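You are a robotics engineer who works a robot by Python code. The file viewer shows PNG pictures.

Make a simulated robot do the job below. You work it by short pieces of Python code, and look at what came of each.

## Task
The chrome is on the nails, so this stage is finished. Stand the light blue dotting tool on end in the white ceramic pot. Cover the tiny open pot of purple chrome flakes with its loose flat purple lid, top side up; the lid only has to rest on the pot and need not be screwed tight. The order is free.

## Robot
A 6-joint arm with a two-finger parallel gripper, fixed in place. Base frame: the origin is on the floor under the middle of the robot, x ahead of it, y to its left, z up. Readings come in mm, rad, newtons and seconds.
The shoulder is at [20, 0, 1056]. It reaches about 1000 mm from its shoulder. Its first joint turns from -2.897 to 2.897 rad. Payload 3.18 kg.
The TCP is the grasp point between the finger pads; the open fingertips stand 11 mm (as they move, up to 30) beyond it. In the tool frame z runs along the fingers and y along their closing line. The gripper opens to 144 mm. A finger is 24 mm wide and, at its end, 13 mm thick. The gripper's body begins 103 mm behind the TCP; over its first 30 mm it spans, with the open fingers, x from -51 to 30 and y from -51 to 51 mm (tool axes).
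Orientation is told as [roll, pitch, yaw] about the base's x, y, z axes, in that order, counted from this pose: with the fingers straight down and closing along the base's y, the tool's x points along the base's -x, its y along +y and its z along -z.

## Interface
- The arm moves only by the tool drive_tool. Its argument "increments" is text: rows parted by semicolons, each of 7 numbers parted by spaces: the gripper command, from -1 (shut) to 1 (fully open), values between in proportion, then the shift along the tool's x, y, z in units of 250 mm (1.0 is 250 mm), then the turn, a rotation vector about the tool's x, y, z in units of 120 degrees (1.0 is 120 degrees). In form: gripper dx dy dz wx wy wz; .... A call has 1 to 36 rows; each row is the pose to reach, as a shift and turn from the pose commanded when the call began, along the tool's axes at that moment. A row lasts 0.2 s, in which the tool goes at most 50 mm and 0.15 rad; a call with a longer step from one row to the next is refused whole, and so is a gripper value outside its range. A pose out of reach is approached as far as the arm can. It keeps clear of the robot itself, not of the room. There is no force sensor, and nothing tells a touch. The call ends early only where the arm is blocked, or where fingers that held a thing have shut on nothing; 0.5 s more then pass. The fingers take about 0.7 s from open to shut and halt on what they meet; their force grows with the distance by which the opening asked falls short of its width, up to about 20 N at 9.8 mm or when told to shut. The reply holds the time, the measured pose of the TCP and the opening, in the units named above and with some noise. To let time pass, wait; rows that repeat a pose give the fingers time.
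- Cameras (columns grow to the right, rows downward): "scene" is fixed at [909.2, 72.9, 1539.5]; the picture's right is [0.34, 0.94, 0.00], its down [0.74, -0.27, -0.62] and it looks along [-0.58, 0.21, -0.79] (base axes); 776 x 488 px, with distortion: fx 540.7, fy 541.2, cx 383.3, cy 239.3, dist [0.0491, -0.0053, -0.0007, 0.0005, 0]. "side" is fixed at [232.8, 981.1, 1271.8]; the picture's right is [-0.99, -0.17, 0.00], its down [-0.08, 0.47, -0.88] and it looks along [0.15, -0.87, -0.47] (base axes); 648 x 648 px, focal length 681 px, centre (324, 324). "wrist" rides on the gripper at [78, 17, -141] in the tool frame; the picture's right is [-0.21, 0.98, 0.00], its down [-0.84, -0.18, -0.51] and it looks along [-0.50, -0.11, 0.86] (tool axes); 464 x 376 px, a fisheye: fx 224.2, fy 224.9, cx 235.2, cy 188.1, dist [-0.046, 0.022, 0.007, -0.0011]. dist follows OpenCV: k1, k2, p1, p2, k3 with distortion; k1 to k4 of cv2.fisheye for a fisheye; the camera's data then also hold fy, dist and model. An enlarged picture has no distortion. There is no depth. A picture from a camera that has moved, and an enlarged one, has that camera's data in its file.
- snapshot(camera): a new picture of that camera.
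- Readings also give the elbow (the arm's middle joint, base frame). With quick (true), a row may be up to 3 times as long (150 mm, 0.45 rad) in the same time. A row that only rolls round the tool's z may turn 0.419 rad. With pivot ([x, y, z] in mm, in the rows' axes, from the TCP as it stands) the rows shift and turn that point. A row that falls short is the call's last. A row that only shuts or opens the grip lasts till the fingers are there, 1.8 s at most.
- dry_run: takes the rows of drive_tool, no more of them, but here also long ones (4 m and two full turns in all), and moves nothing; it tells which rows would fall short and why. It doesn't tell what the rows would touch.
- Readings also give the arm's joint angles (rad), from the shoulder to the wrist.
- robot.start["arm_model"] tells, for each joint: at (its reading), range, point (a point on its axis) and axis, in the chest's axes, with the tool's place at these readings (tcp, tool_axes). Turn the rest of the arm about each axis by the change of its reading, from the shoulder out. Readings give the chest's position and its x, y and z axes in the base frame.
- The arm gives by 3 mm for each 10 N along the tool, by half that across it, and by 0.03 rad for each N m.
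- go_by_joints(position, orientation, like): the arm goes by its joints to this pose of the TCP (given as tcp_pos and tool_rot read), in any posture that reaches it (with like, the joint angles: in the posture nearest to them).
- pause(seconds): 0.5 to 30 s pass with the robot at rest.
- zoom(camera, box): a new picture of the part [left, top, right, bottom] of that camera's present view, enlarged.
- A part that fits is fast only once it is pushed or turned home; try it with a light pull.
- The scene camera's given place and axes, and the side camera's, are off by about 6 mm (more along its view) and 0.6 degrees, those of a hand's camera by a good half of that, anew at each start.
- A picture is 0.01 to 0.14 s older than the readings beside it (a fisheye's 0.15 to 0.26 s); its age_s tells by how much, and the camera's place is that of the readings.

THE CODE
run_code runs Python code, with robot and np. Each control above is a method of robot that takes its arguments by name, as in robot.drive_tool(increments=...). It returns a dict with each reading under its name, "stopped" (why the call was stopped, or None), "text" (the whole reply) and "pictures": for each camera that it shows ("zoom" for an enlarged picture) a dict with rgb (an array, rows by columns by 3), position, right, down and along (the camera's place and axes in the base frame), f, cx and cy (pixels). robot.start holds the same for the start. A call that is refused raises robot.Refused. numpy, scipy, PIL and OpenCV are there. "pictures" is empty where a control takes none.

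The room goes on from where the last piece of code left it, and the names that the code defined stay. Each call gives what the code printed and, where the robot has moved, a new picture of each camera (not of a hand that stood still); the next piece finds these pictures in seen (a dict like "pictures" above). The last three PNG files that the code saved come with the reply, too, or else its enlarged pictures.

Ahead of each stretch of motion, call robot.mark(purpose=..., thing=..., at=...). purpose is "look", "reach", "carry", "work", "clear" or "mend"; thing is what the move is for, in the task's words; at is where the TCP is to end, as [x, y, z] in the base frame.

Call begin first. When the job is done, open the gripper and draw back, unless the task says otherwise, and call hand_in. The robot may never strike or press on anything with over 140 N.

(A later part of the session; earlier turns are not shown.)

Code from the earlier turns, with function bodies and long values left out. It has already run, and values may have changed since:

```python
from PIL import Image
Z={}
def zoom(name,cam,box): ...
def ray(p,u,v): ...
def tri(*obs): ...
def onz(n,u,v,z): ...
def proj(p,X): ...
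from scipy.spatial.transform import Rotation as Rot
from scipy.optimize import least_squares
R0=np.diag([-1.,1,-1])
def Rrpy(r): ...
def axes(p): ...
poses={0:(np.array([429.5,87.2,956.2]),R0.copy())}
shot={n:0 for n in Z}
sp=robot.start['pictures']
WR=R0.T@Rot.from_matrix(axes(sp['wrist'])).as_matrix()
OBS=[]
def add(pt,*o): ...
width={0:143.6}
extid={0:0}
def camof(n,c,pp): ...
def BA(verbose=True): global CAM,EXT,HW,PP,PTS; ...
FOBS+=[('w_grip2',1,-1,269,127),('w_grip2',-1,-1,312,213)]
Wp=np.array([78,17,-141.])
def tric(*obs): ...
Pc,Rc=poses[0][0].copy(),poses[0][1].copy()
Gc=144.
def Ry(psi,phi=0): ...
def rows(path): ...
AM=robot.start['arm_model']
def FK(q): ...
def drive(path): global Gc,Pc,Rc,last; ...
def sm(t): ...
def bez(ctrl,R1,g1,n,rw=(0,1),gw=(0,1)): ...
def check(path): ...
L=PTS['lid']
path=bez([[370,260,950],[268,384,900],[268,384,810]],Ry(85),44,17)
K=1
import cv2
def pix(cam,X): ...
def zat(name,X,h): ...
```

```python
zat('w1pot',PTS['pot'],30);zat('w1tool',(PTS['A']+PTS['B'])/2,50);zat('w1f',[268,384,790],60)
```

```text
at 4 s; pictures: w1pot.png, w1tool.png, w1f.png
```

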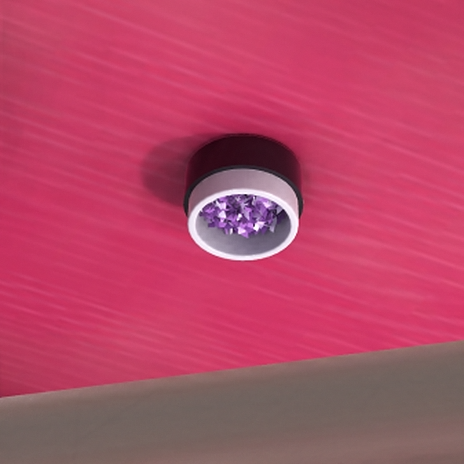

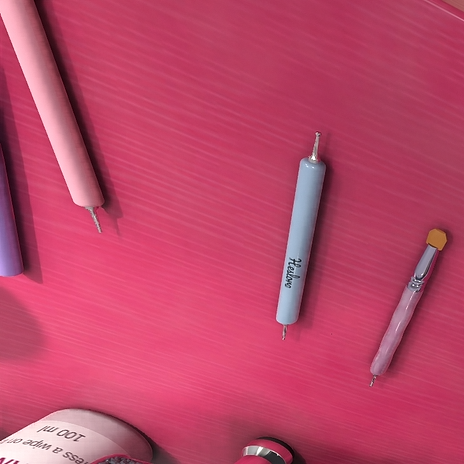

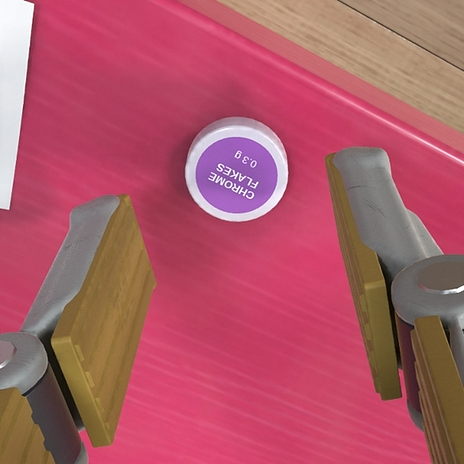

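```python
def meas():
    P,R=FK(last['joint angles']);R2=Rrpy(last['tool_rot'])
    return 0.7*P+0.3*np.array(last['tcp_pos']),Rot.from_matrix([R,R2]).mean().as_matrix()
poses[1]=meas();print(poses[1][0],Rot.from_matrix(FK(last['joint angles'])[1]@R0.T).as_euler('xyz'))
add('lid',('w1',236.5,206),('s1',319.5,408));add('pot',('w1pot',243.5,224));add('A',('w1tool',317.5,133.5));add('B',('w1tool',283.5,339));add('pinkB',('w1tool',100.5,232))
FOBS+=[('s1',-1,-1,195,332),('s1',1,-1,220,257),('s1',-1,1,436,375),('c1',1,1,338,191),('w1',1,-1,100,230),('w1',-1,-1,135,343),('w1',1,1,347.5,181)]
BA()
from scipy.ndimage import map_coordinates,gaussian_filter
def circ(c,r,a): return np.array(c)+np.stack([r*np.cos(a),r*np.sin(a),0*a],1)
def fitc(n,uv,z=None,xy=None,r=None):
    p=camof(n,CAM,PP)
    def f(x):
        zz=x[2] if z is None else z;c=x[:2] if xy is None else np.array(xy);rr=x[3] if r is None else r;o=[]
        for u,v in uv:
            O,d=ray(p,u,v);X=O+d*(zz-O[2])/d[2];o.append(np.linalg.norm(X[:2]-c)-rr)
        return o
    O,d=ray(p,*np.mean(uv,0));z0=z or 752;X=O+d*(z0-O[2])/d[2]
    if xy is not None:X[:2]=xy
    s=least_squares(f,[*X,r or 12]);return s.x.round(2),np.abs(s.fun).max().round(2)
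L=PTS['lid'];Q=PTS['pot']
print('label',fitc('s_lid',[(226,302),(428,303),(327,235),(327,370)],z=L[2]))
print('lid top',fitc('s_lid',[(199,310),(454,312),(327,222),(327,392)],z=L[2]-.5))
print('lid bottom',fitc('s_lid',[(324,443),(250,428),(400,427),(208,390),(441,392)],xy=L[:2]))
print('neck top',fitc('s_pot',[(190,285),(457,285),(324,175),(324,392)],z=Q[2]-.2))
print('neck bottom',fitc('s_pot',[(324,431),(240,407),(410,406)],xy=Q[:2],r=11.5))
print('body top',fitc('s_pot',[(178,325),(470,322),(324,442)],xy=Q[:2]))
print('body bottom',fitc('s_pot',[(324,503),(240,483),(410,482),(183,400),(466,400)],xy=Q[:2]))
```

```text
[268.33946111 383.47491536 810.41172028] [-0.00512138 -0.00253914  1.48212802]
lid s_lid [-0.02  0.04]
lid c_lid [-0.04 -0.28]
lid w_lid [-0.65  0.31]
pot s_pot [ 0.07 -0.01]
pot c_pot [ 0.16 -0.08]
pot w_lid [ 0.06 -0.18]
A s_tool [-0.08  0.16]
A c_tool [ 0.13 -0.24]
A w_tool [-0.18 -0.25]
B s_tool [ 0.02 -0.05]
B c_tool [0.01 0.29]
B w_tool [ 0.46 -0.27]
pinkB s_tool [-0.01  0.1 ]
pinkB c_tool [-0.2  -0.02]
pinkB w_tool [0.67 0.29]
cup s_cup [-0.25  0.35]
cup c_cup [-0.02 -0.49]
cup w_cup [-0.44  0.38]
lid w1 [-0.02  0.09]
lid s1 [ 0.01 -0.  ]
pot w1pot [-0.18 -0.13]
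A w1tool [-0.34 -0.17]
B w1tool [ 0.03 -0.33]
pinkB w1tool [-0.12 -0.24]
f1-1 s_grip [0.18 0.22]
f-1-1 s_grip [ 0.09 -0.24]
f-1-1 c_grip [ 0.18 -0.18]
f-11 c_grip [0.08 0.25]
f11 w_grip [-0.09  0.39]
f-11 w_grip [-0.03 -0.73]
f1-1 w_grip2 [0.08 0.35]
f-1-1 w_grip2 [0.18 0.14]
f-1-1 s1 [-0.18  0.21]
f1-1 s1 [ 0.07 -0.62]
f-11 s1 [-0.04  0.12]
f11 c1 [-0.31  0.55]
f1-1 w1 [0.02 0.02]
f-1-1 w1 [ 0.16 -0.03]
f11 w1 [0.07 0.04]
cost 33.69610236232005 ext [ 9.8 29.6] dw [1.8 0.8] hw 11.889357358948866
[[ 2.3415 -2.0841 -0.9672  0.0108  0.0024 -0.0013]
 [-6.328   5.823  -7.9232 -0.001   0.0017 -0.0056]
 [ 0.6035  4.4492  3.0258 -0.0002  0.0033 -0.0026]]
[[ 0.3799 -0.1772  0.2414  0.0015 -0.0017  0.0034]
 [-0.3176  0.1188 -0.1025 -0.0013  0.0007 -0.0043]]
A [417.2 292.5 753.6] [0.5 0.5 1.1]
B [513.3 373.9 753.6] [0.6 0.6 1.1]
cup [659.2 208.8 833.8] [0.8 0.7 1.2]
lid [268.5 382.  756.7] [0.5 0.5 1.1]
pinkB [547.7 298.8 753.5] [0.6 0.6 1.1]
pot [320.1 548.8 762.3] [0.6 0.7 1.1]
label (array([268.48, 381.85, 756.65,  10.57]), np.float64(0.01))
lid top (array([268.55, 381.91, 756.15,  13.33]), np.float64(0.01))
lid bottom (array([  268.48, 11889.92,   748.97,    13.08]), np.float64(0.49))
neck top (array([320.23, 548.74, 762.24,  11.46]), np.float64(0.03))
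neck bottom (array([320.11, 548.8 , 757.43,  11.5 ]), np.float64(0.04))
body top (array([ 8221.77, -5256.98,   757.35,    12.54]), np.float64(0.11))
body bottom (array([ 320.11, 7440.53,  749.35,   12.33]), np.float64(0.14))
at 4 s; pictures: none, as the robot has not moved
```

```python
robot.mark(purpose='reach',thing='flat purple lid',at=[268.4,382.4,780.4])
path=bez([[268.4,382.4,795],[268.4,382.4,780.4]],Ry(85),44,5)
P=path[-1][0]
path+=[(P,Ry(85),g) for g in (36,28,19)]
drive(path)
def newpose(e):
    global K
    K+=1; poses[K]=meas(); width[K]=last['gripper_width']; extid[K]=e; PP[K]=poses[K]
newpose(2)
zat('s2',[268.5,382,760],40);zat('c2',[268.5,382,760],30);zat('w2',[268.5,382,757],38)
```

```text
time: 6.6
tcp_pos: [267.6, 382.0, 781.4]
tool_rot: [-0.006, -0.002, 1.483]
gripper_width: 27.9
joint angles: [-0.997, 0.686, 0.0, 2.025, -0.007, 0.428, -0.478]
elbow: [172.7, 235.2, 1336.3]
joints allow a turn about the tool's z of: [3.491, -2.443]
chest position: [0.9, -0.4, 1055.9]
chest axes: [[1.0, 0.0, 0.0], [0.0, 1.0, 0.0], [0.0, 0.0, 1.0]]
stopped None cmd [268.4 382.4 780.4] fk [267.5 381.5 780.4]
at 7 s; pictures: scene, wrist, side, s2.png, c2.png, w2.png
```

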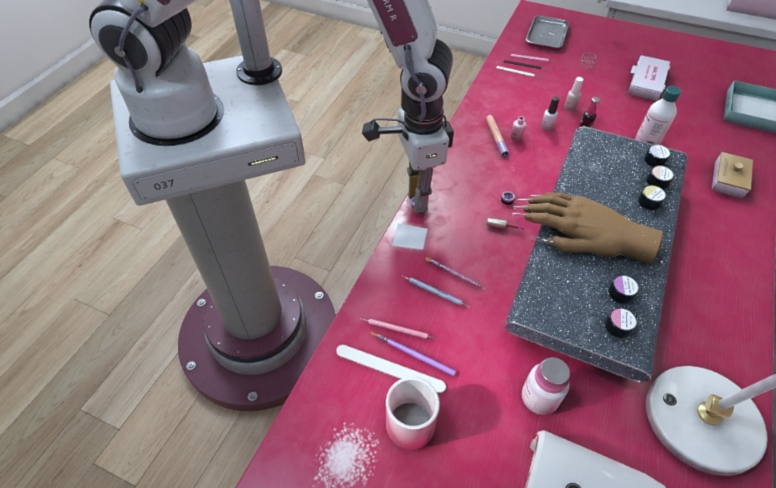

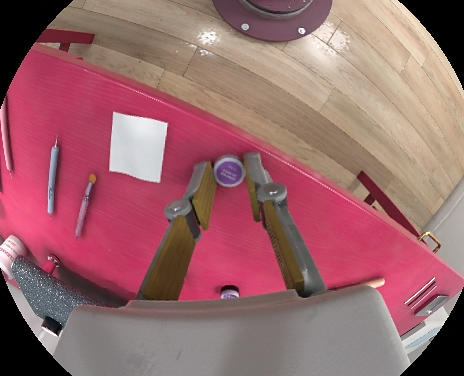

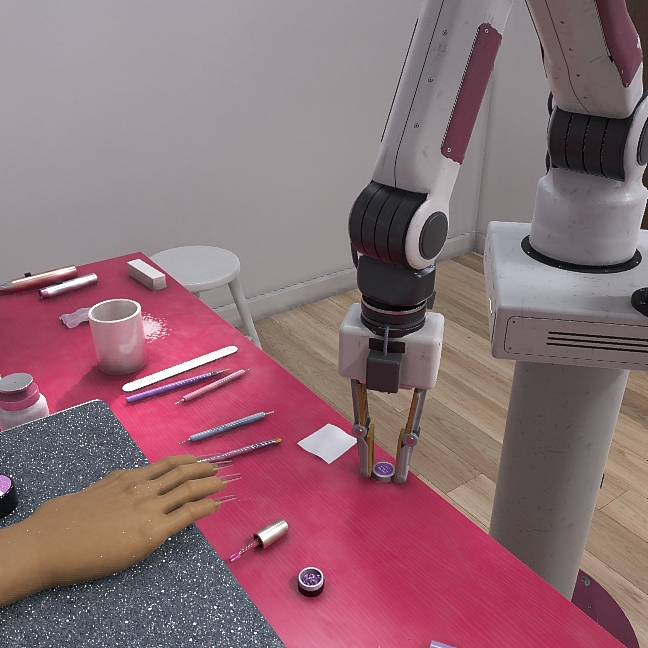

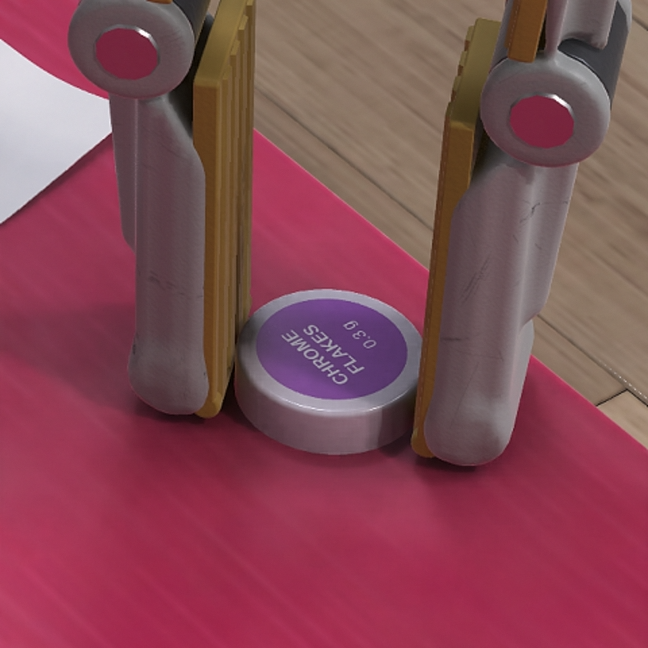

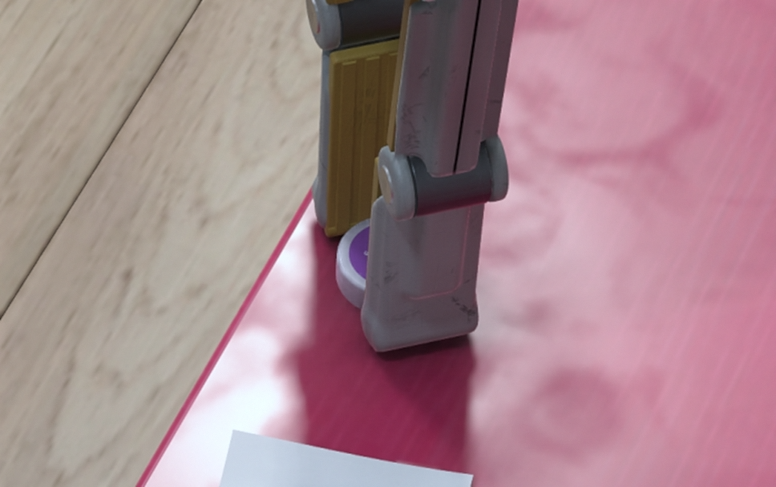

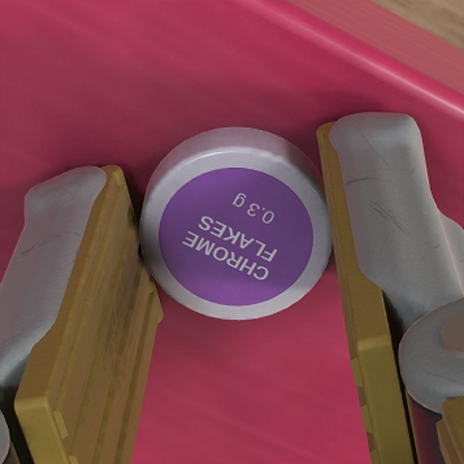

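```python
zat('s2b',[268.5,382,757],27);zat('w2b',[268.5,382,757],30)
def edge(n,c,r,chan,sign,w=1.2,a=None):
    p=camof(n,CAM,PP);im=gaussian_filter(chan(Z[n]['rgb'].astype(float)),1.0);a=np.linspace(0,2*np.pi,120,endpoint=False) if a is None else a
    rs=np.linspace(r-w,r+w,81);UV=np.array([proj(p,circ(c,q,a)) for q in rs])
    I=map_coordinates(im,[UV[...,1]-.5,UV[...,0]-.5],order=3,mode='nearest');g=sign*np.gradient(I,axis=0);k=g.argmax(0)
    return UV[k,np.arange(len(a))],circ(c,rs[k],a),g.max(0)
def fite(n,c,r,chan,sign,w=1.2,a=None):
    c=np.array(c,float)
    for it in range(4):
        uv,X,g=edge(n,c,r,chan,sign,w if it<2 else min(w,.5),a)
        s=least_squares(lambda x:np.linalg.norm(X[:,:2]-x[:2],axis=1)-x[2],[c[0],c[1],r],loss='cauchy',f_scale=.08);c[:2]=s.x[:2];r=s.x[2]
    return c,r,proj(camof(n,CAM,PP),c),np.median(np.abs(s.fun))
purp=lambda im:(im[...,2]-im[...,1])/(im[...,2]+im[...,1]+1)
grn=lambda im:im[...,1]
for n in ['s_lid','s1','w1','s2','w2','s2b','w2b']: print(n,fite(n,PTS['lid'],10.57,purp,-1,2))
```

```text
s_lid (array([268.49565213, 381.84647746, 756.65357462]), np.float64(10.46749782975805), array([326.7580722, 301.6207287]), np.float64(0.013144789332155682))
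s1 (array([268.49612281, 381.84315872, 756.65357462]), np.float64(10.471322200572466), array([319.53042662, 407.55279527]), np.float64(0.01334381445849342))
w1 (array([268.56754932, 382.18790376, 756.65357462]), np.float64(10.42363645182368), array([236.35665429, 207.54775695]), np.float64(0.012487041581495717))
s2 (array([267.72537633, 381.91233492, 756.65357462]), np.float64(10.469830228420864), array([331.54204117, 348.6434572 ]), np.float64(0.024616757952919954))
w2 (array([267.69017673, 381.5623665 , 756.65357462]), np.float64(10.527163159710367), array([235.93923453, 238.78960007]), np.float64(0.011879367236392824))
s2b (array([267.72567212, 381.91199894, 756.65357462]), np.float64(10.476624254592982), array([335.17188503, 336.50927243]), np.float64(0.023286801645848954))
w2b (array([267.69581895, 381.55367408, 756.65357462]), np.float64(10.527291757337265), array([236.03162219, 238.22428668]), np.float64(0.011347546929378005))
at 7 s; pictures: s2b.png, w2b.png
```

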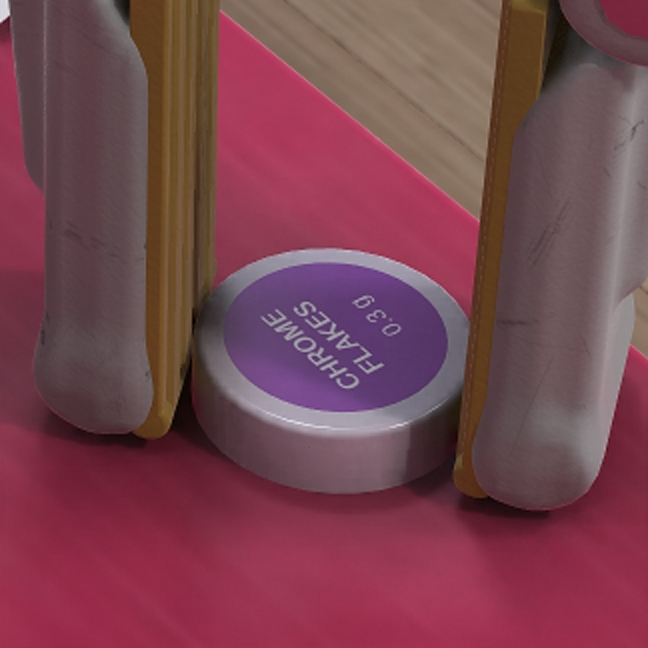

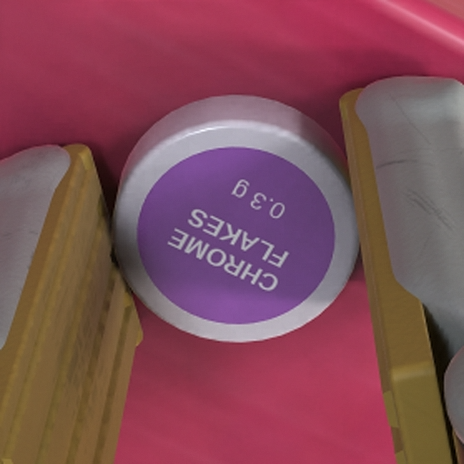

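```python
for n in ['s_pot','c_pot','w1pot']: print(n,fite(n,PTS['pot']-[0,0,.2],11.45,grn,-1,.8))
robot.mark(purpose='carry',thing='flat purple lid',at=[320.2,548.8,789])
path=bez([[268.4,382.4,850],[320.2,549,870],[320.2,549,799]],Ry(85),19,14);check(path)
drive(path);newpose(2)
zat('s3',[320.2,548.8,765],36);zat('c3',[320.2,548.8,765],30);zat('w3',[320.2,548.8,768],36)
```

```text
s_pot (array([320.24464866, 548.6612129 , 762.11680202]), np.float64(11.386925168353452), array([323.59196604, 281.01462285]), np.float64(0.013647071774324004))
c_pot (array([319.81734891, 548.94313951, 762.11680202]), np.float64(11.346276908366876), array([391.96391355, 226.23808288]), np.float64(0.024545207274843328))
w1pot (array([320.23915856, 549.73377103, 762.11680202]), np.float64(11.461380177813856), array([243.42433039, 225.39442209]), np.float64(0.062655339321946))
max step 24.027826820905652 0.0 every row is in reach
time: 9.8
tcp_pos: [319.2, 549.6, 799.9]
tool_rot: [-0.006, -0.002, 1.483]
gripper_width: 27.9
joint angles: [-1.073, 0.951, 0.0, 1.319, -0.005, 0.867, -0.407]
elbow: [185.1, 302.8, 1253.9]
joints allow a turn about the tool's z of: [3.316, -2.618]
chest position: [0.9, -0.4, 1055.9]
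chest axes: [[1.0, 0.0, 0.0], [0.0, 1.0, 0.0], [0.0, 0.0, 1.0]]
stopped None cmd [320.2 549.  799. ] fk [319.8 549.5 800.1]
at 10 s; pictures: scene, wrist, side, s3.png, c3.png, w3.png
```

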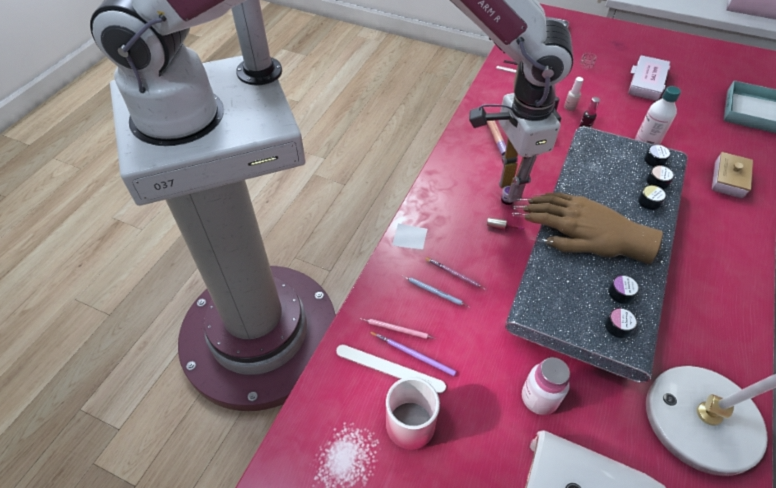

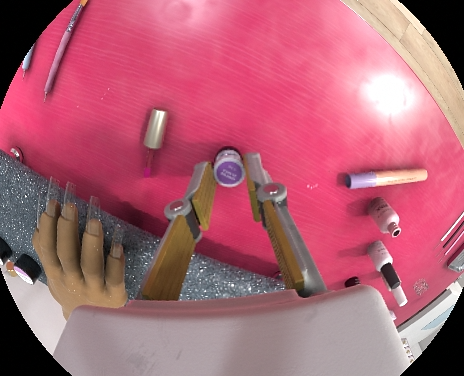

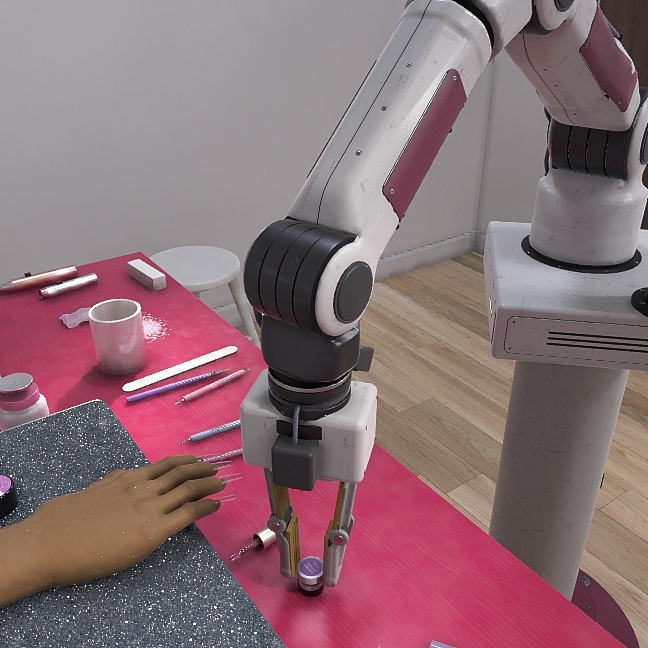

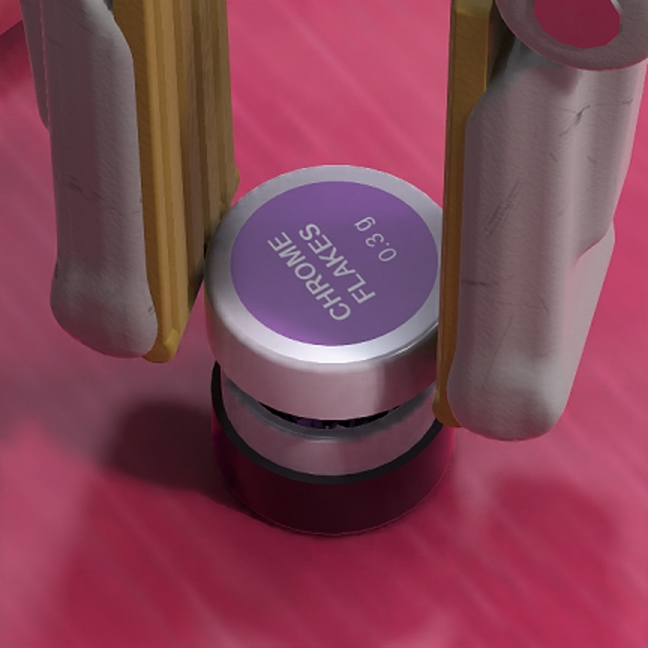

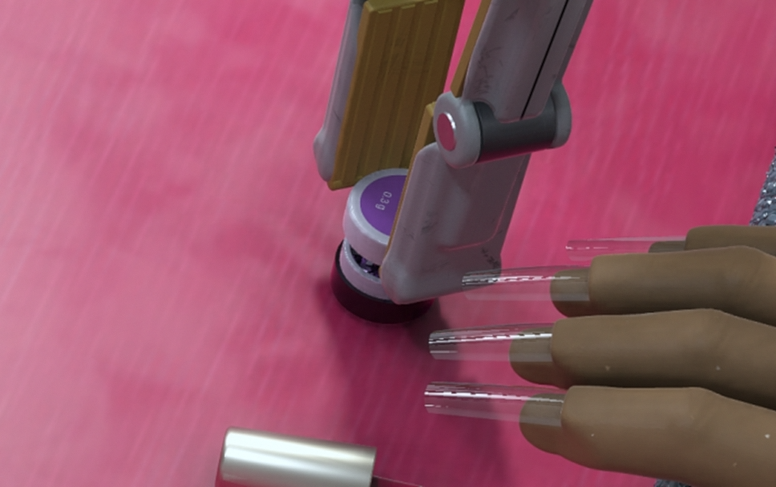

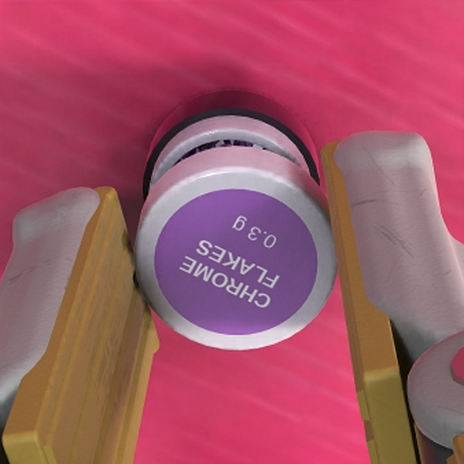

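```python
def fitr(n,c,r,chan,sign,w,a):
    c=np.array(c,float)
    for it in range(4):
        uv,X,g=edge(n,c,r,chan,sign,w if it<2 else .4,a)
        s=least_squares(lambda x:np.linalg.norm(X[:,:2]-x,axis=1)-r,c[:2],loss='cauchy',f_scale=.08);c[:2]=s.x
    return c.round(2),np.median(np.abs(s.fun)).round(3)
ar=lambda a,b:np.radians(np.linspace(a,b,80))
for z in (757.2,757.4,757.6):
    print(z,fitr('s_pot',[320.2,548.7,z],11.39,grn,-1,1,ar(30,170)),fitr('s3',[320.2,548.7,z],11.39,grn,-1,1,ar(40,160)),fitr('w3',[320.2,549.2,z],11.39,grn,-1,1,ar(-150,-55)))
for z in (775,776,777):
    print(z,fite('s3',[320,549.5,z],10.47,purp,-1,1.5),'\n  ',fite('w3',[320,549.5,z],10.47,purp,-1,1.5),'\n  ',fitr('c3',[320,549.5,z],10.47,purp,-1,1.2,ar(140,300)))
def overlay(n,cs,sc=2):
    im=cv2.resize(Z[n]['rgb'],None,fx=sc,fy=sc,interpolation=cv2.INTER_CUBIC);p=camof(n,CAM,PP)
    for c,r in cs:
        for u,v in proj(p,circ(c,r,np.linspace(0,6.283,70))): cv2.circle(im,(int(u*sc),int(v*sc)),1,(0,255,0),-1)
    Image.fromarray(im).save('o_'+n+'.png')
for n in('s3','w3'):overlay(n,[([320.24,548.66,757.4],11.39),([320.24,548.66,757.4],12.5),([320.24,548.66,749.4],12.4),([320.24,548.66,776],10.47),([320.24,548.66,768.6],13.2)])
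```

```text
757.2 (array([320.28, 548.66, 757.2 ]), np.float64(0.015)) (array([320.28, 548.66, 757.2 ]), np.float64(0.02)) (array([321.03, 549.17, 757.2 ]), np.float64(0.021))
757.4 (array([320.25, 548.83, 757.4 ]), np.float64(0.015)) (array([320.25, 548.82, 757.4 ]), np.float64(0.015)) (array([321. , 549.1, 757.4]), np.float64(0.021))
757.6 (array([320.22, 548.99, 757.6 ]), np.float64(0.011)) (array([320.22, 548.99, 757.6 ]), np.float64(0.015)) (array([320.97, 549.03, 757.6 ]), np.float64(0.021))
775 (array([319.99654816, 548.53439636, 775.        ]), np.float64(10.519044884334743), array([334.18132365, 262.31472366]), np.float64(0.013128396351161697)) 
   (array([319.98463602, 549.8929657 , 775.        ]), np.float64(10.590988274468328), array([235.94627538, 264.20693644]), np.float64(0.01182635053576675)) 
   (array([318.46, 550.6 , 775.  ]), np.float64(0.029))
776 (array([319.82511505, 549.40260654, 776.        ]), np.float64(10.49787302693943), array([334.18417513, 262.31520162]), np.float64(0.013165596434595805)) 
   (array([319.80439555, 549.41933408, 776.        ]), np.float64(10.525598576301386), array([235.94189028, 264.20774084]), np.float64(0.011936866947790392)) 
   (array([319.24, 549.99, 776.  ]), np.float64(0.029))
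777 (array([319.6542128 , 550.27045791, 777.        ]), np.float64(10.476667811106864), array([334.18253923, 262.31220559]), np.float64(0.012967679519002573)) 
   (array([319.62306043, 548.94584939, 777.        ]), np.float64(10.460978004468558), array([235.94591397, 264.20733468]), np.float64(0.012164225716356114)) 
   (array([320.03, 549.38, 777.  ]), np.float64(0.03))
at 10 s; pictures: o_s3.png, o_w3.png
```

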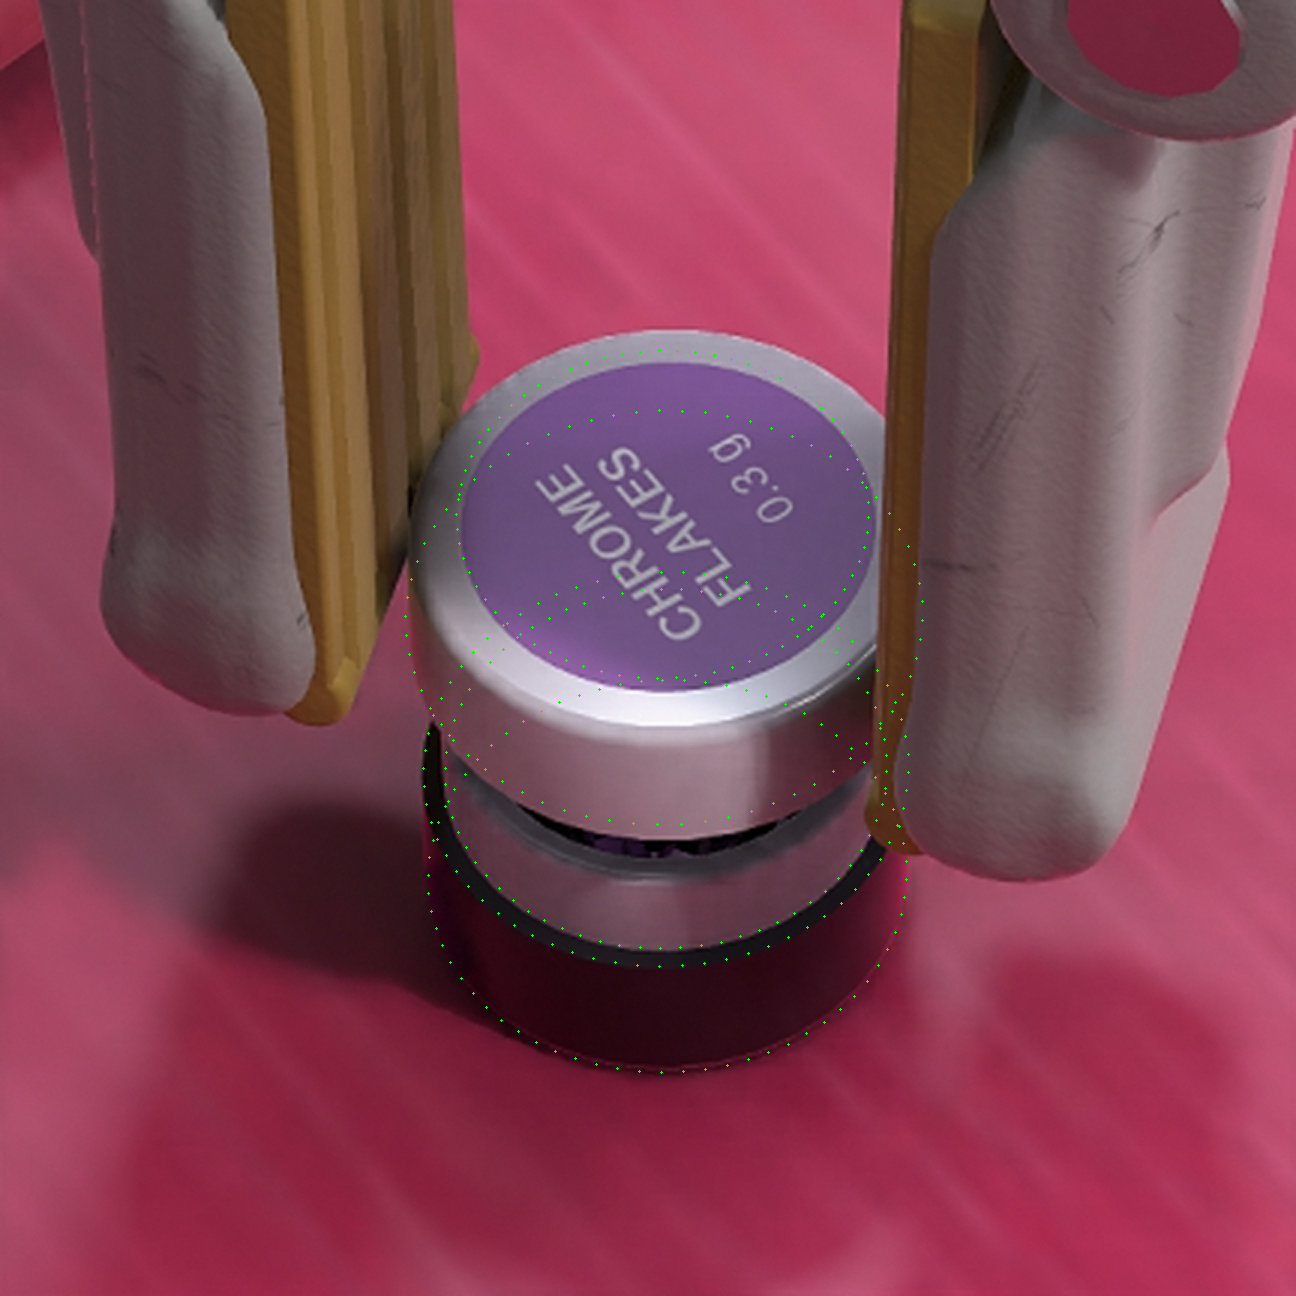

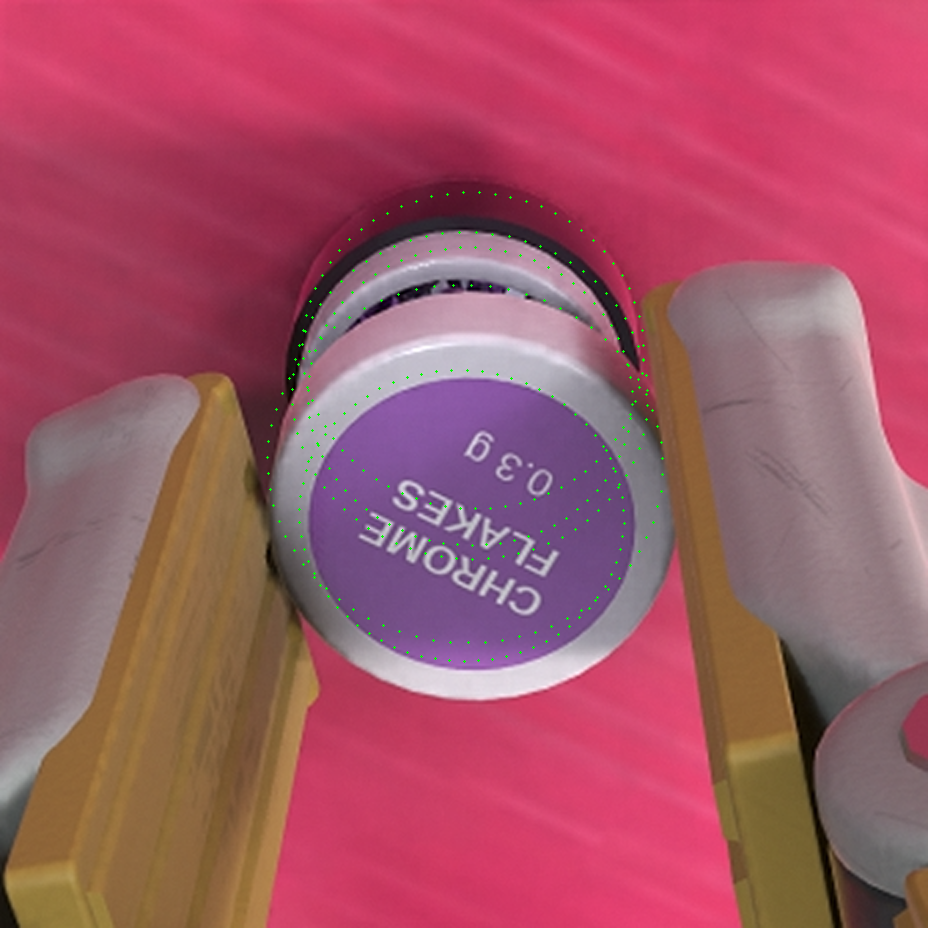

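```python
print('neck bottom',fitr('w3',[320.2,547.5,757.3],11.39,grn,-1,.6,ar(-150,-55)))
print('neck top inner s',fite('s_pot',[320.24,548.66,762.3],9.8,grn,1,.6,ar(-170,-10)))
print('neck top inner w',fitr('w3',[320.2,547.7,762.3],9.8,grn,1,.6,ar(-135,-70)))
print('neck top inner s',fitr('s_pot',[320.24,548.66,762.3],9.8,grn,1,.6,ar(0,360)))
print('neck bottom c',fitr('c_pot',[319.9,548.8,757.3],11.39,grn,-1,.8,ar(-110,30)),fitr('c3',[319.9,548.8,757.3],11.39,grn,-1,.8,ar(-120,-50)))
a=fitr('w3',[320.2,547.5,757.3],11.39,grn,-1,.6,ar(-150,-55))[0];b=fitr('s3',[320.2,548.7,757.3],11.39,grn,-1,1,ar(40,160))[0];c=fitr('c_pot',[319.9,548.8,757.3],11.39,grn,-1,.8,ar(-110,30))[0]
for z in (776,776.5,777):
    print(z,(fite('w3',[320,549.5,z],10.47,purp,-1,1.5)[0]-a).round(2),(fite('s3',[320,549.5,z],10.47,purp,-1,1.5)[0]-b).round(2),(fitr('c3',[320,549.5,z],10.47,purp,-1,1.2,ar(140,300))[0]-c).round(2))
```

```text
neck bottom (array([320.35, 547.41, 757.3 ]), np.float64(0.01))
neck top inner s (array([320.19046327, 548.86160579, 762.3       ]), np.float64(9.890506680097), array([323.76464229, 281.47460306]), np.float64(0.013403044100536832))
neck top inner w (array([320.25, 547.32, 762.3 ]), np.float64(0.025))
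neck top inner s (array([320.23, 548.8 , 762.3 ]), np.float64(0.04))
neck bottom c (array([319.99, 548.84, 757.3 ]), np.float64(0.019)) (array([319.79, 548.82, 757.3 ]), np.float64(0.01))
776 [-0.55  2.01 18.7 ] [-0.44  0.66 18.7 ] [-0.75  1.15 18.7 ]
776.5 [-0.64  1.77 19.2 ] [-0.53  1.1  19.2 ] [-0.35  0.84 19.2 ]
777 [-0.73  1.54 19.7 ] [-0.62  1.53 19.7 ] [ 0.04  0.54 19.7 ]
at 10 s; pictures: none, as the robot has not moved
```

```python
drive(bez([Pc+[.55,-1.3,-5.8]],Rc,19,3));newpose(2)
zat('s4',[320.2,548.8,762],36);zat('c4',[320.2,548.8,762],30);zat('w4',[320.2,548.8,765],36)
def offs(k,zs):
    a=fitr('w'+k,[320.3,547.5,757.3],11.39,grn,-1,.8,ar(-145,-60));print(a);a=a[0]
    for z in zs:
        print(z,(fite('w'+k,[320,548.5,z],10.47,purp,-1,1.5)[0]-a).round(2),(fite('s'+k,[320,548.5,z],10.47,purp,-1,1.5)[0]-b).round(2),(fitr('c'+k,[320,548.8,z],10.47,purp,-1,1.2,ar(140,300))[0]-c).round(2))
offs('4',(770,770.5,771,771.5))
```

```text
time: 10.7
tcp_pos: [321.6, 547.7, 794.2]
tool_rot: [-0.004, -0.002, 1.483]
gripper_width: 27.9
joint angles: [-1.07, 0.96, 0.0, 1.319, -0.003, 0.857, -0.408]
elbow: [181.8, 303.5, 1248.7]
joints allow a turn about the tool's z of: [3.316, -2.443]
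chest position: [0.9, -0.4, 1055.9]
chest axes: [[1.0, 0.0, 0.0], [0.0, 1.0, 0.0], [0.0, 0.0, 1.0]]
stopped None cmd [320.75 547.7  793.2 ] fk [321.3 549.1 794.5]
(array([319.63, 547.92, 757.3 ]), np.float64(0.141))
770 [ 1.93  0.81 12.7 ] [ 0.47  0.5  12.7 ] [ 0.48  0.28 12.7 ]
770.5 [ 1.84  0.58 13.2 ] [ 0.39  0.93 13.2 ] [ 0.87 -0.03 13.2 ]
771 [ 1.75  0.34 13.7 ] [ 0.3   1.36 13.7 ] [ 1.25 -0.33 13.7 ]
771.5 [ 1.66  0.1  14.2 ] [ 0.22  1.79 14.2 ] [-0.9  -0.71 14.2 ]
at 11 s; pictures: scene, wrist, side, s4.png, c4.png, w4.png
```

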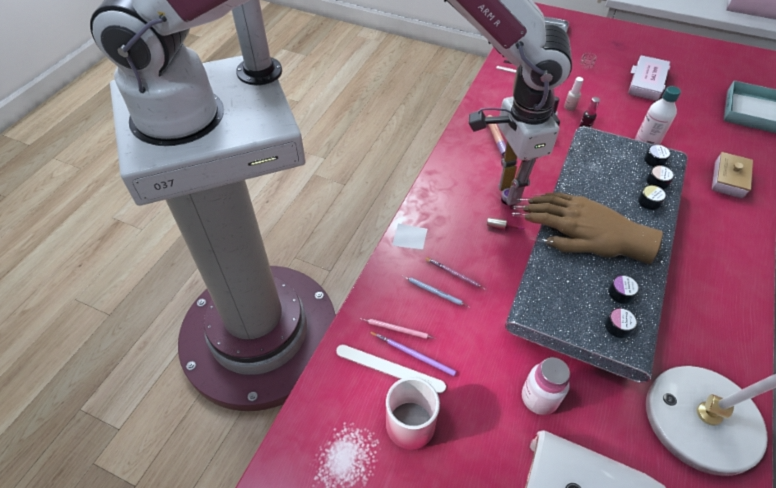

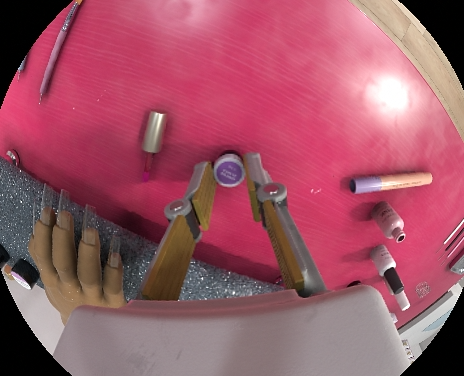

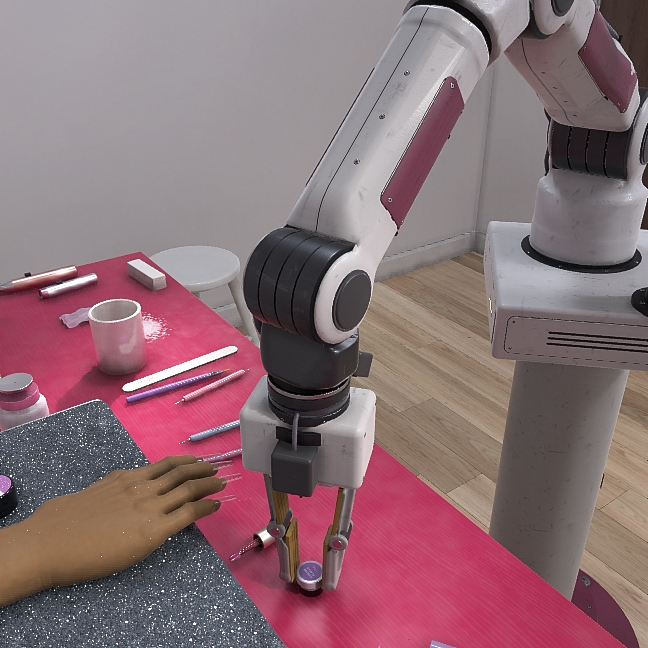

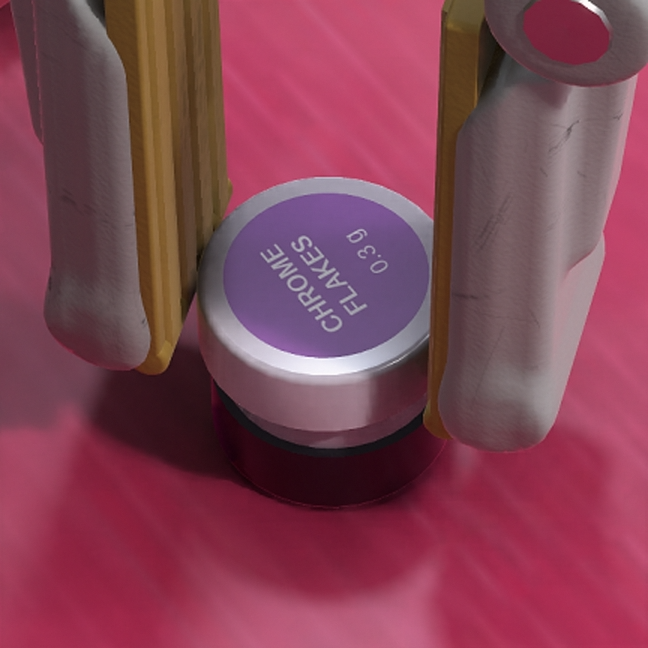

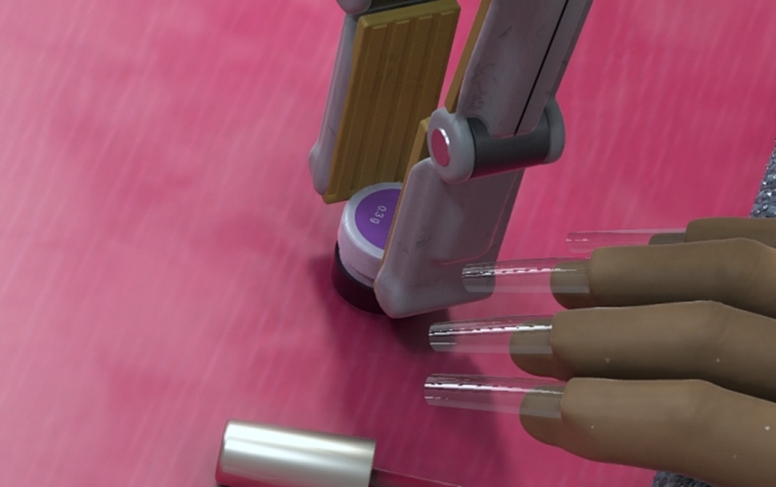

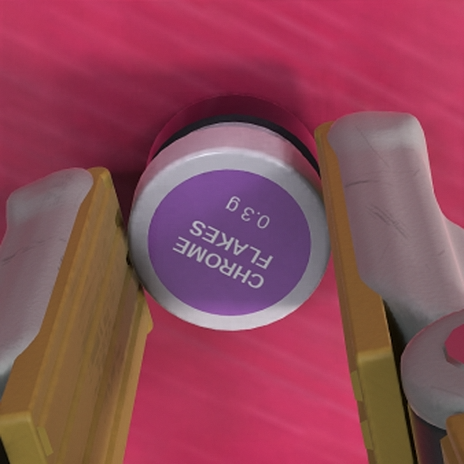

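```python
drive([(Pc+d,Rc,19) for d in ([-.3,-.45,-.4],[-.35,-.5,-1.8],[-.35,-.5,-3.9],[-.35,-.5,-5.3])]);newpose(2)
zat('s5',[320.2,548.8,760],36);zat('c5',[320.2,548.8,760],30);zat('w5',[320.2,548.8,762],36)
offs('5',(764.5,765,765.5,766))
```

```text
time: 12.2
tcp_pos: [320.5, 547.8, 791.6]
tool_rot: [-0.004, -0.003, 1.483]
gripper_width: 27.9
joint angles: [-1.07, 0.962, 0.0, 1.326, -0.003, 0.846, -0.41]
elbow: [181.8, 303.5, 1248.7]
joints allow a turn about the tool's z of: [3.316, -2.443]
chest position: [0.8, -0.5, 1055.9]
chest axes: [[1.0, 0.0, 0.0001], [0.0, 1.0, 0.0001], [-0.0001, -0.0001, 1.0]]
stopped None cmd [320.4 547.2 787.9] fk [320.9 548.4 791.3]
(array([320.88, 547.17, 757.3 ]), np.float64(0.079))
764.5 [0.56 2.3  7.2 ] [ 0.41 -2.68  7.2 ] [-2.07  1.25  7.2 ]
765 [0.47 2.06 7.7 ] [ 0.32 -2.25  7.7 ] [-1.68  0.95  7.7 ]
765.5 [0.38 1.82 8.2 ] [ 0.24 -1.82  8.2 ] [-1.29  0.65  8.2 ]
766 [0.29 1.59 8.7 ] [ 0.15 -1.39  8.7 ] [-0.91  0.35  8.7 ]
at 12 s; pictures: scene, wrist, side, s5.png, c5.png, w5.png
```

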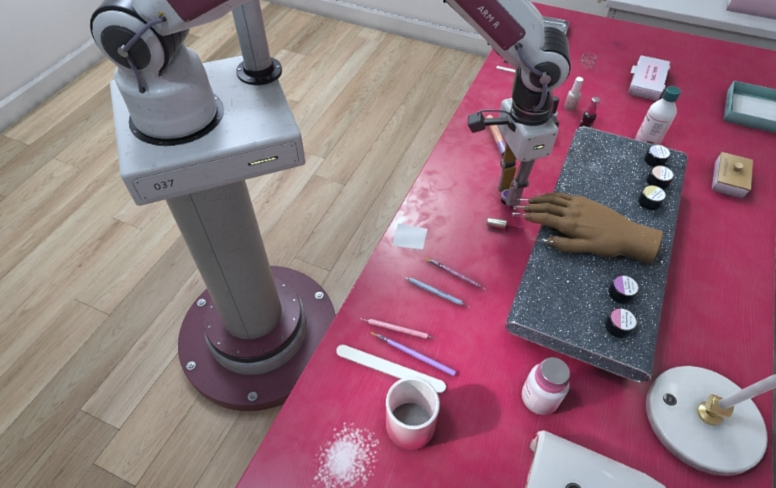

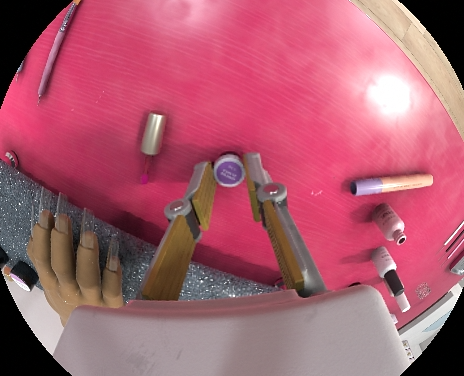

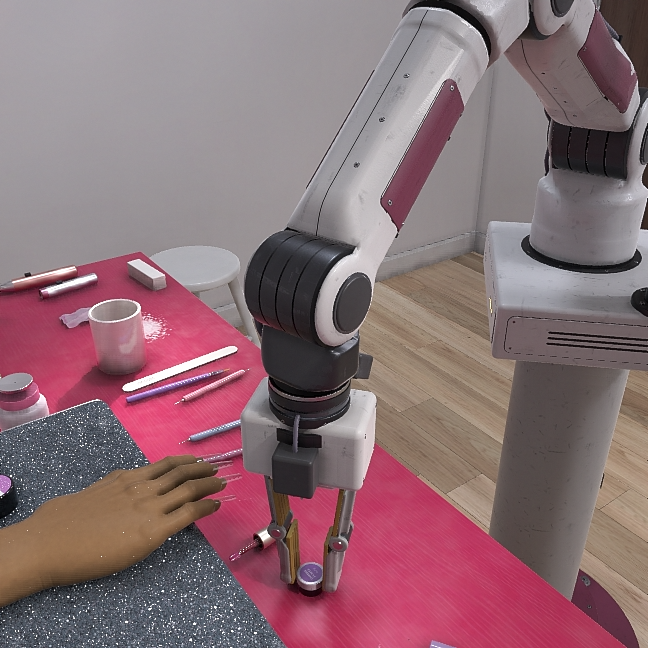

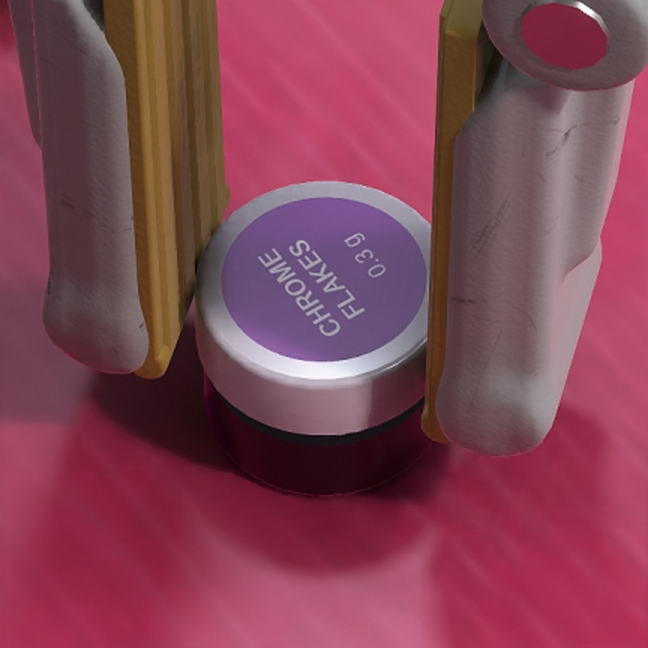

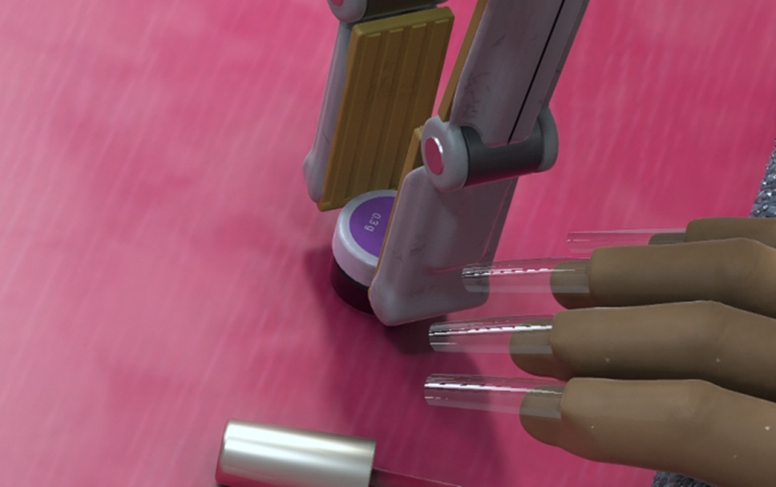

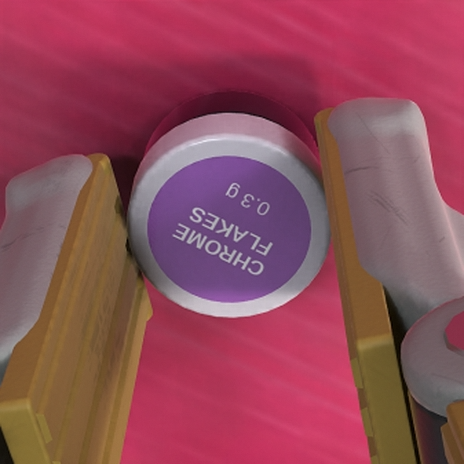

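```python
offs('5',(767,767.5))
print('handle A',tric(('s_tool',553,249),('c_tool',240,192),('w1tool',313.5,161)),'handle B',tric(('s_tool',119,398),('c_tool',495,309),('w1tool',286,322)))
A,B=PTS['A'],PTS['B'];u=(B-A)/np.linalg.norm(B-A);psi=np.degrees(np.arctan2(u[1],u[0]));print(np.linalg.norm(B-A),psi)
C=PTS['cup']
print('rim out',fitc('c_cup',[(261,195),(522,192),(390,69),(390,323)],z=C[2]-1),'in',fitc('c_cup',[(276,193),(507,192),(390,83),(390,307)],z=C[2]))
print('floor',fitc('c_cup',[(385,195),(290,240),(478,262),(330,206),(440,213)],xy=C[:2]))
print('base',fitc('c_cup',[(385,422),(261,320),(300,390),(470,387)],xy=C[:2]))
G=A+u*103;print(G)
path=bez([[Pc[0],Pc[1],890],[300,420,900],[G[0]-10,G[1]-10,910],[G[0],G[1],802]],Ry(psi),22,17,rw=(.15,.95),gw=(.3,.8));check(path)
N=np.array([[390.5,538,838],[393,511,839],[406,496,840],[420,487,841]])
for p in path: print(p[0].round(),np.linalg.norm(N[:,:2]-p[0][:2],axis=1).min().round())
```

```text
(array([320.88, 547.17, 757.3 ]), np.float64(0.079))
767 [0.11 1.11 9.7 ] [-0.02 -0.54  9.7 ] [-0.13 -0.26  9.7 ]
767.5 [ 0.02  0.87 10.2 ] [-0.1  -0.11 10.2 ] [ 0.26 -0.56 10.2 ]
handle A (array([427.53, 301.16, 753.64]), [0.54, 0.35, 0.49]) handle B (array([502.76, 365.15, 754.02]), [0.34, 0.39, 0.46])
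125.96412829756241 40.25400197568776
rim out (array([ 658.57,  209.14, 1915.05,   35.16]), np.float64(0.02)) in (array([658.88, 208.98, 833.82,  31.02]), np.float64(0.03))
floor (array([ 659.16, 5317.26,  753.24,   31.26]), np.float64(0.34))
base (array([  659.16, -2855.82,   753.72,    35.6 ]), np.float64(0.22))
[495.7818382  359.07153717 753.63842281]
max step 32.55593271542526 0.08593869850270902 every row is in reach
[320. 547. 792.] 71.0
[320. 546. 802.] 71.0
[320. 542. 818.] 71.0
[320. 533. 837.] 70.0
[323. 516. 856.] 70.0
[330. 493. 871.] 65.0
[343. 468. 881.] 66.0
[362. 442. 886.] 70.0
[384. 418. 887.] 77.0
[409. 398. 884.] 90.0
[434. 382. 876.] 106.0
[457. 370. 864.] 123.0
[475. 362. 848.] 137.0
[487. 359. 831.] 145.0
[493. 358. 816.] 148.0
[495. 359. 806.] 149.0
[496. 359. 802.] 149.0
at 12 s; pictures: scene, wrist, side
```

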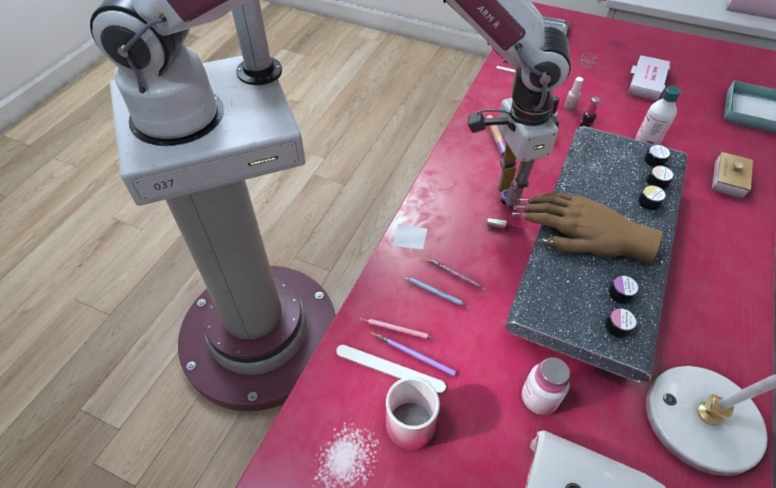

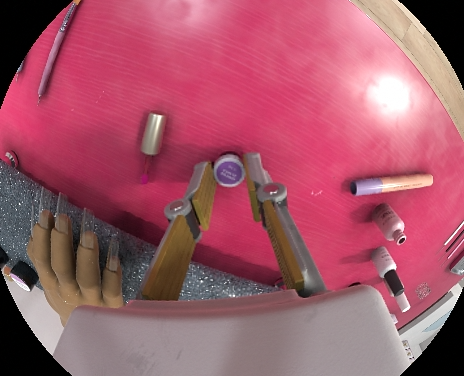

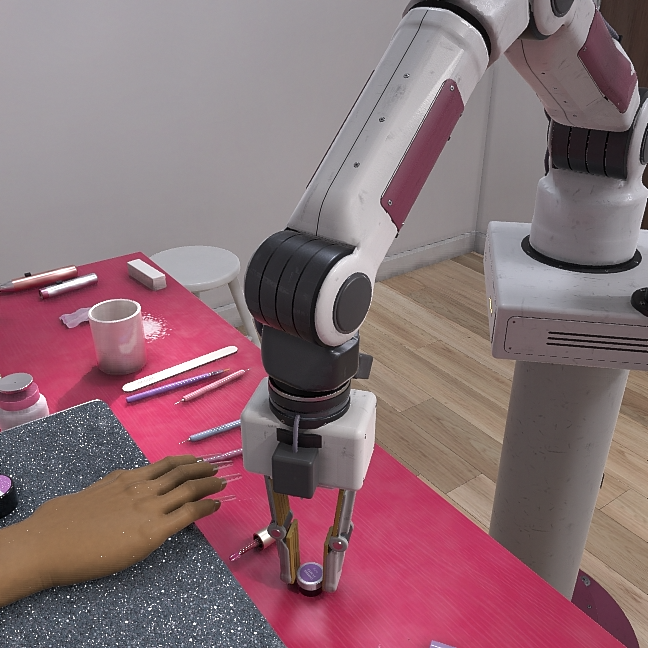

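```python
robot.mark(purpose='clear',thing='flat purple lid',at=[320.4,547.2,815])
drive([(Pc,Rc,40),(Pc+[0,0,4],Rc,40),(Pc+[0,0,15],Rc,40),(Pc+[0,0,27],Rc,40)])
robot.mark(purpose='reach',thing='light blue dotting tool',at=[float(G[0]),float(G[1]),778])
path=bez([[Pc[0],Pc[1]-10,880],[300,420,895],[G[0]-10,G[1]-10,905],[G[0],G[1],798]],Ry(psi),22,15,rw=(.1,.95),gw=(.2,.7));check(path)
drive(path);newpose(3)
zat('s6',G+[0,0,8],45);zat('c6',G+[0,0,8],35);zat('w6',G+[0,0,8],45)
```

```text
time: 14.0
tcp_pos: [320.9, 546.9, 815.5]
tool_rot: [-0.002, 0.005, 1.481]
gripper_width: 39.7
joint angles: [-1.068, 0.929, 0.0, 1.319, -0.003, 0.897, -0.412]
elbow: [182.0, 294.9, 1265.1]
joints allow a turn about the tool's z of: [3.316, -2.443]
chest position: [0.9, -0.4, 1055.9]
chest axes: [[1.0, 0.0, 0.0], [0.0, 1.0, 0.0], [0.0, 0.0, 1.0]]
stopped None cmd [320.4 547.2 814.9] fk [321.  546.  813.9]
max step 34.45464158271363 0.09137192094584111 every row is in reach
time: 17.4
tcp_pos: [495.0, 359.9, 798.9]
tool_rot: [-0.002, 0.0, 0.703]
gripper_width: 22.5
joint angles: [-0.649, 0.892, 0.0, 1.457, -0.003, 0.792, -0.051]
elbow: [282.4, 200.9, 1276.5]
joints allow a turn about the tool's z of: [2.967, -2.967]
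chest position: [0.9, -0.4, 1055.9]
chest axes: [[1.0, 0.0, 0.0], [0.0, 1.0, 0.0], [0.0, 0.0, 1.0]]
stopped None cmd [495.78 359.07 798.  ] fk [496.  360.3 798.3]
at 17 s; pictures: scene, wrist, side, s6.png, c6.png, w6.png
```

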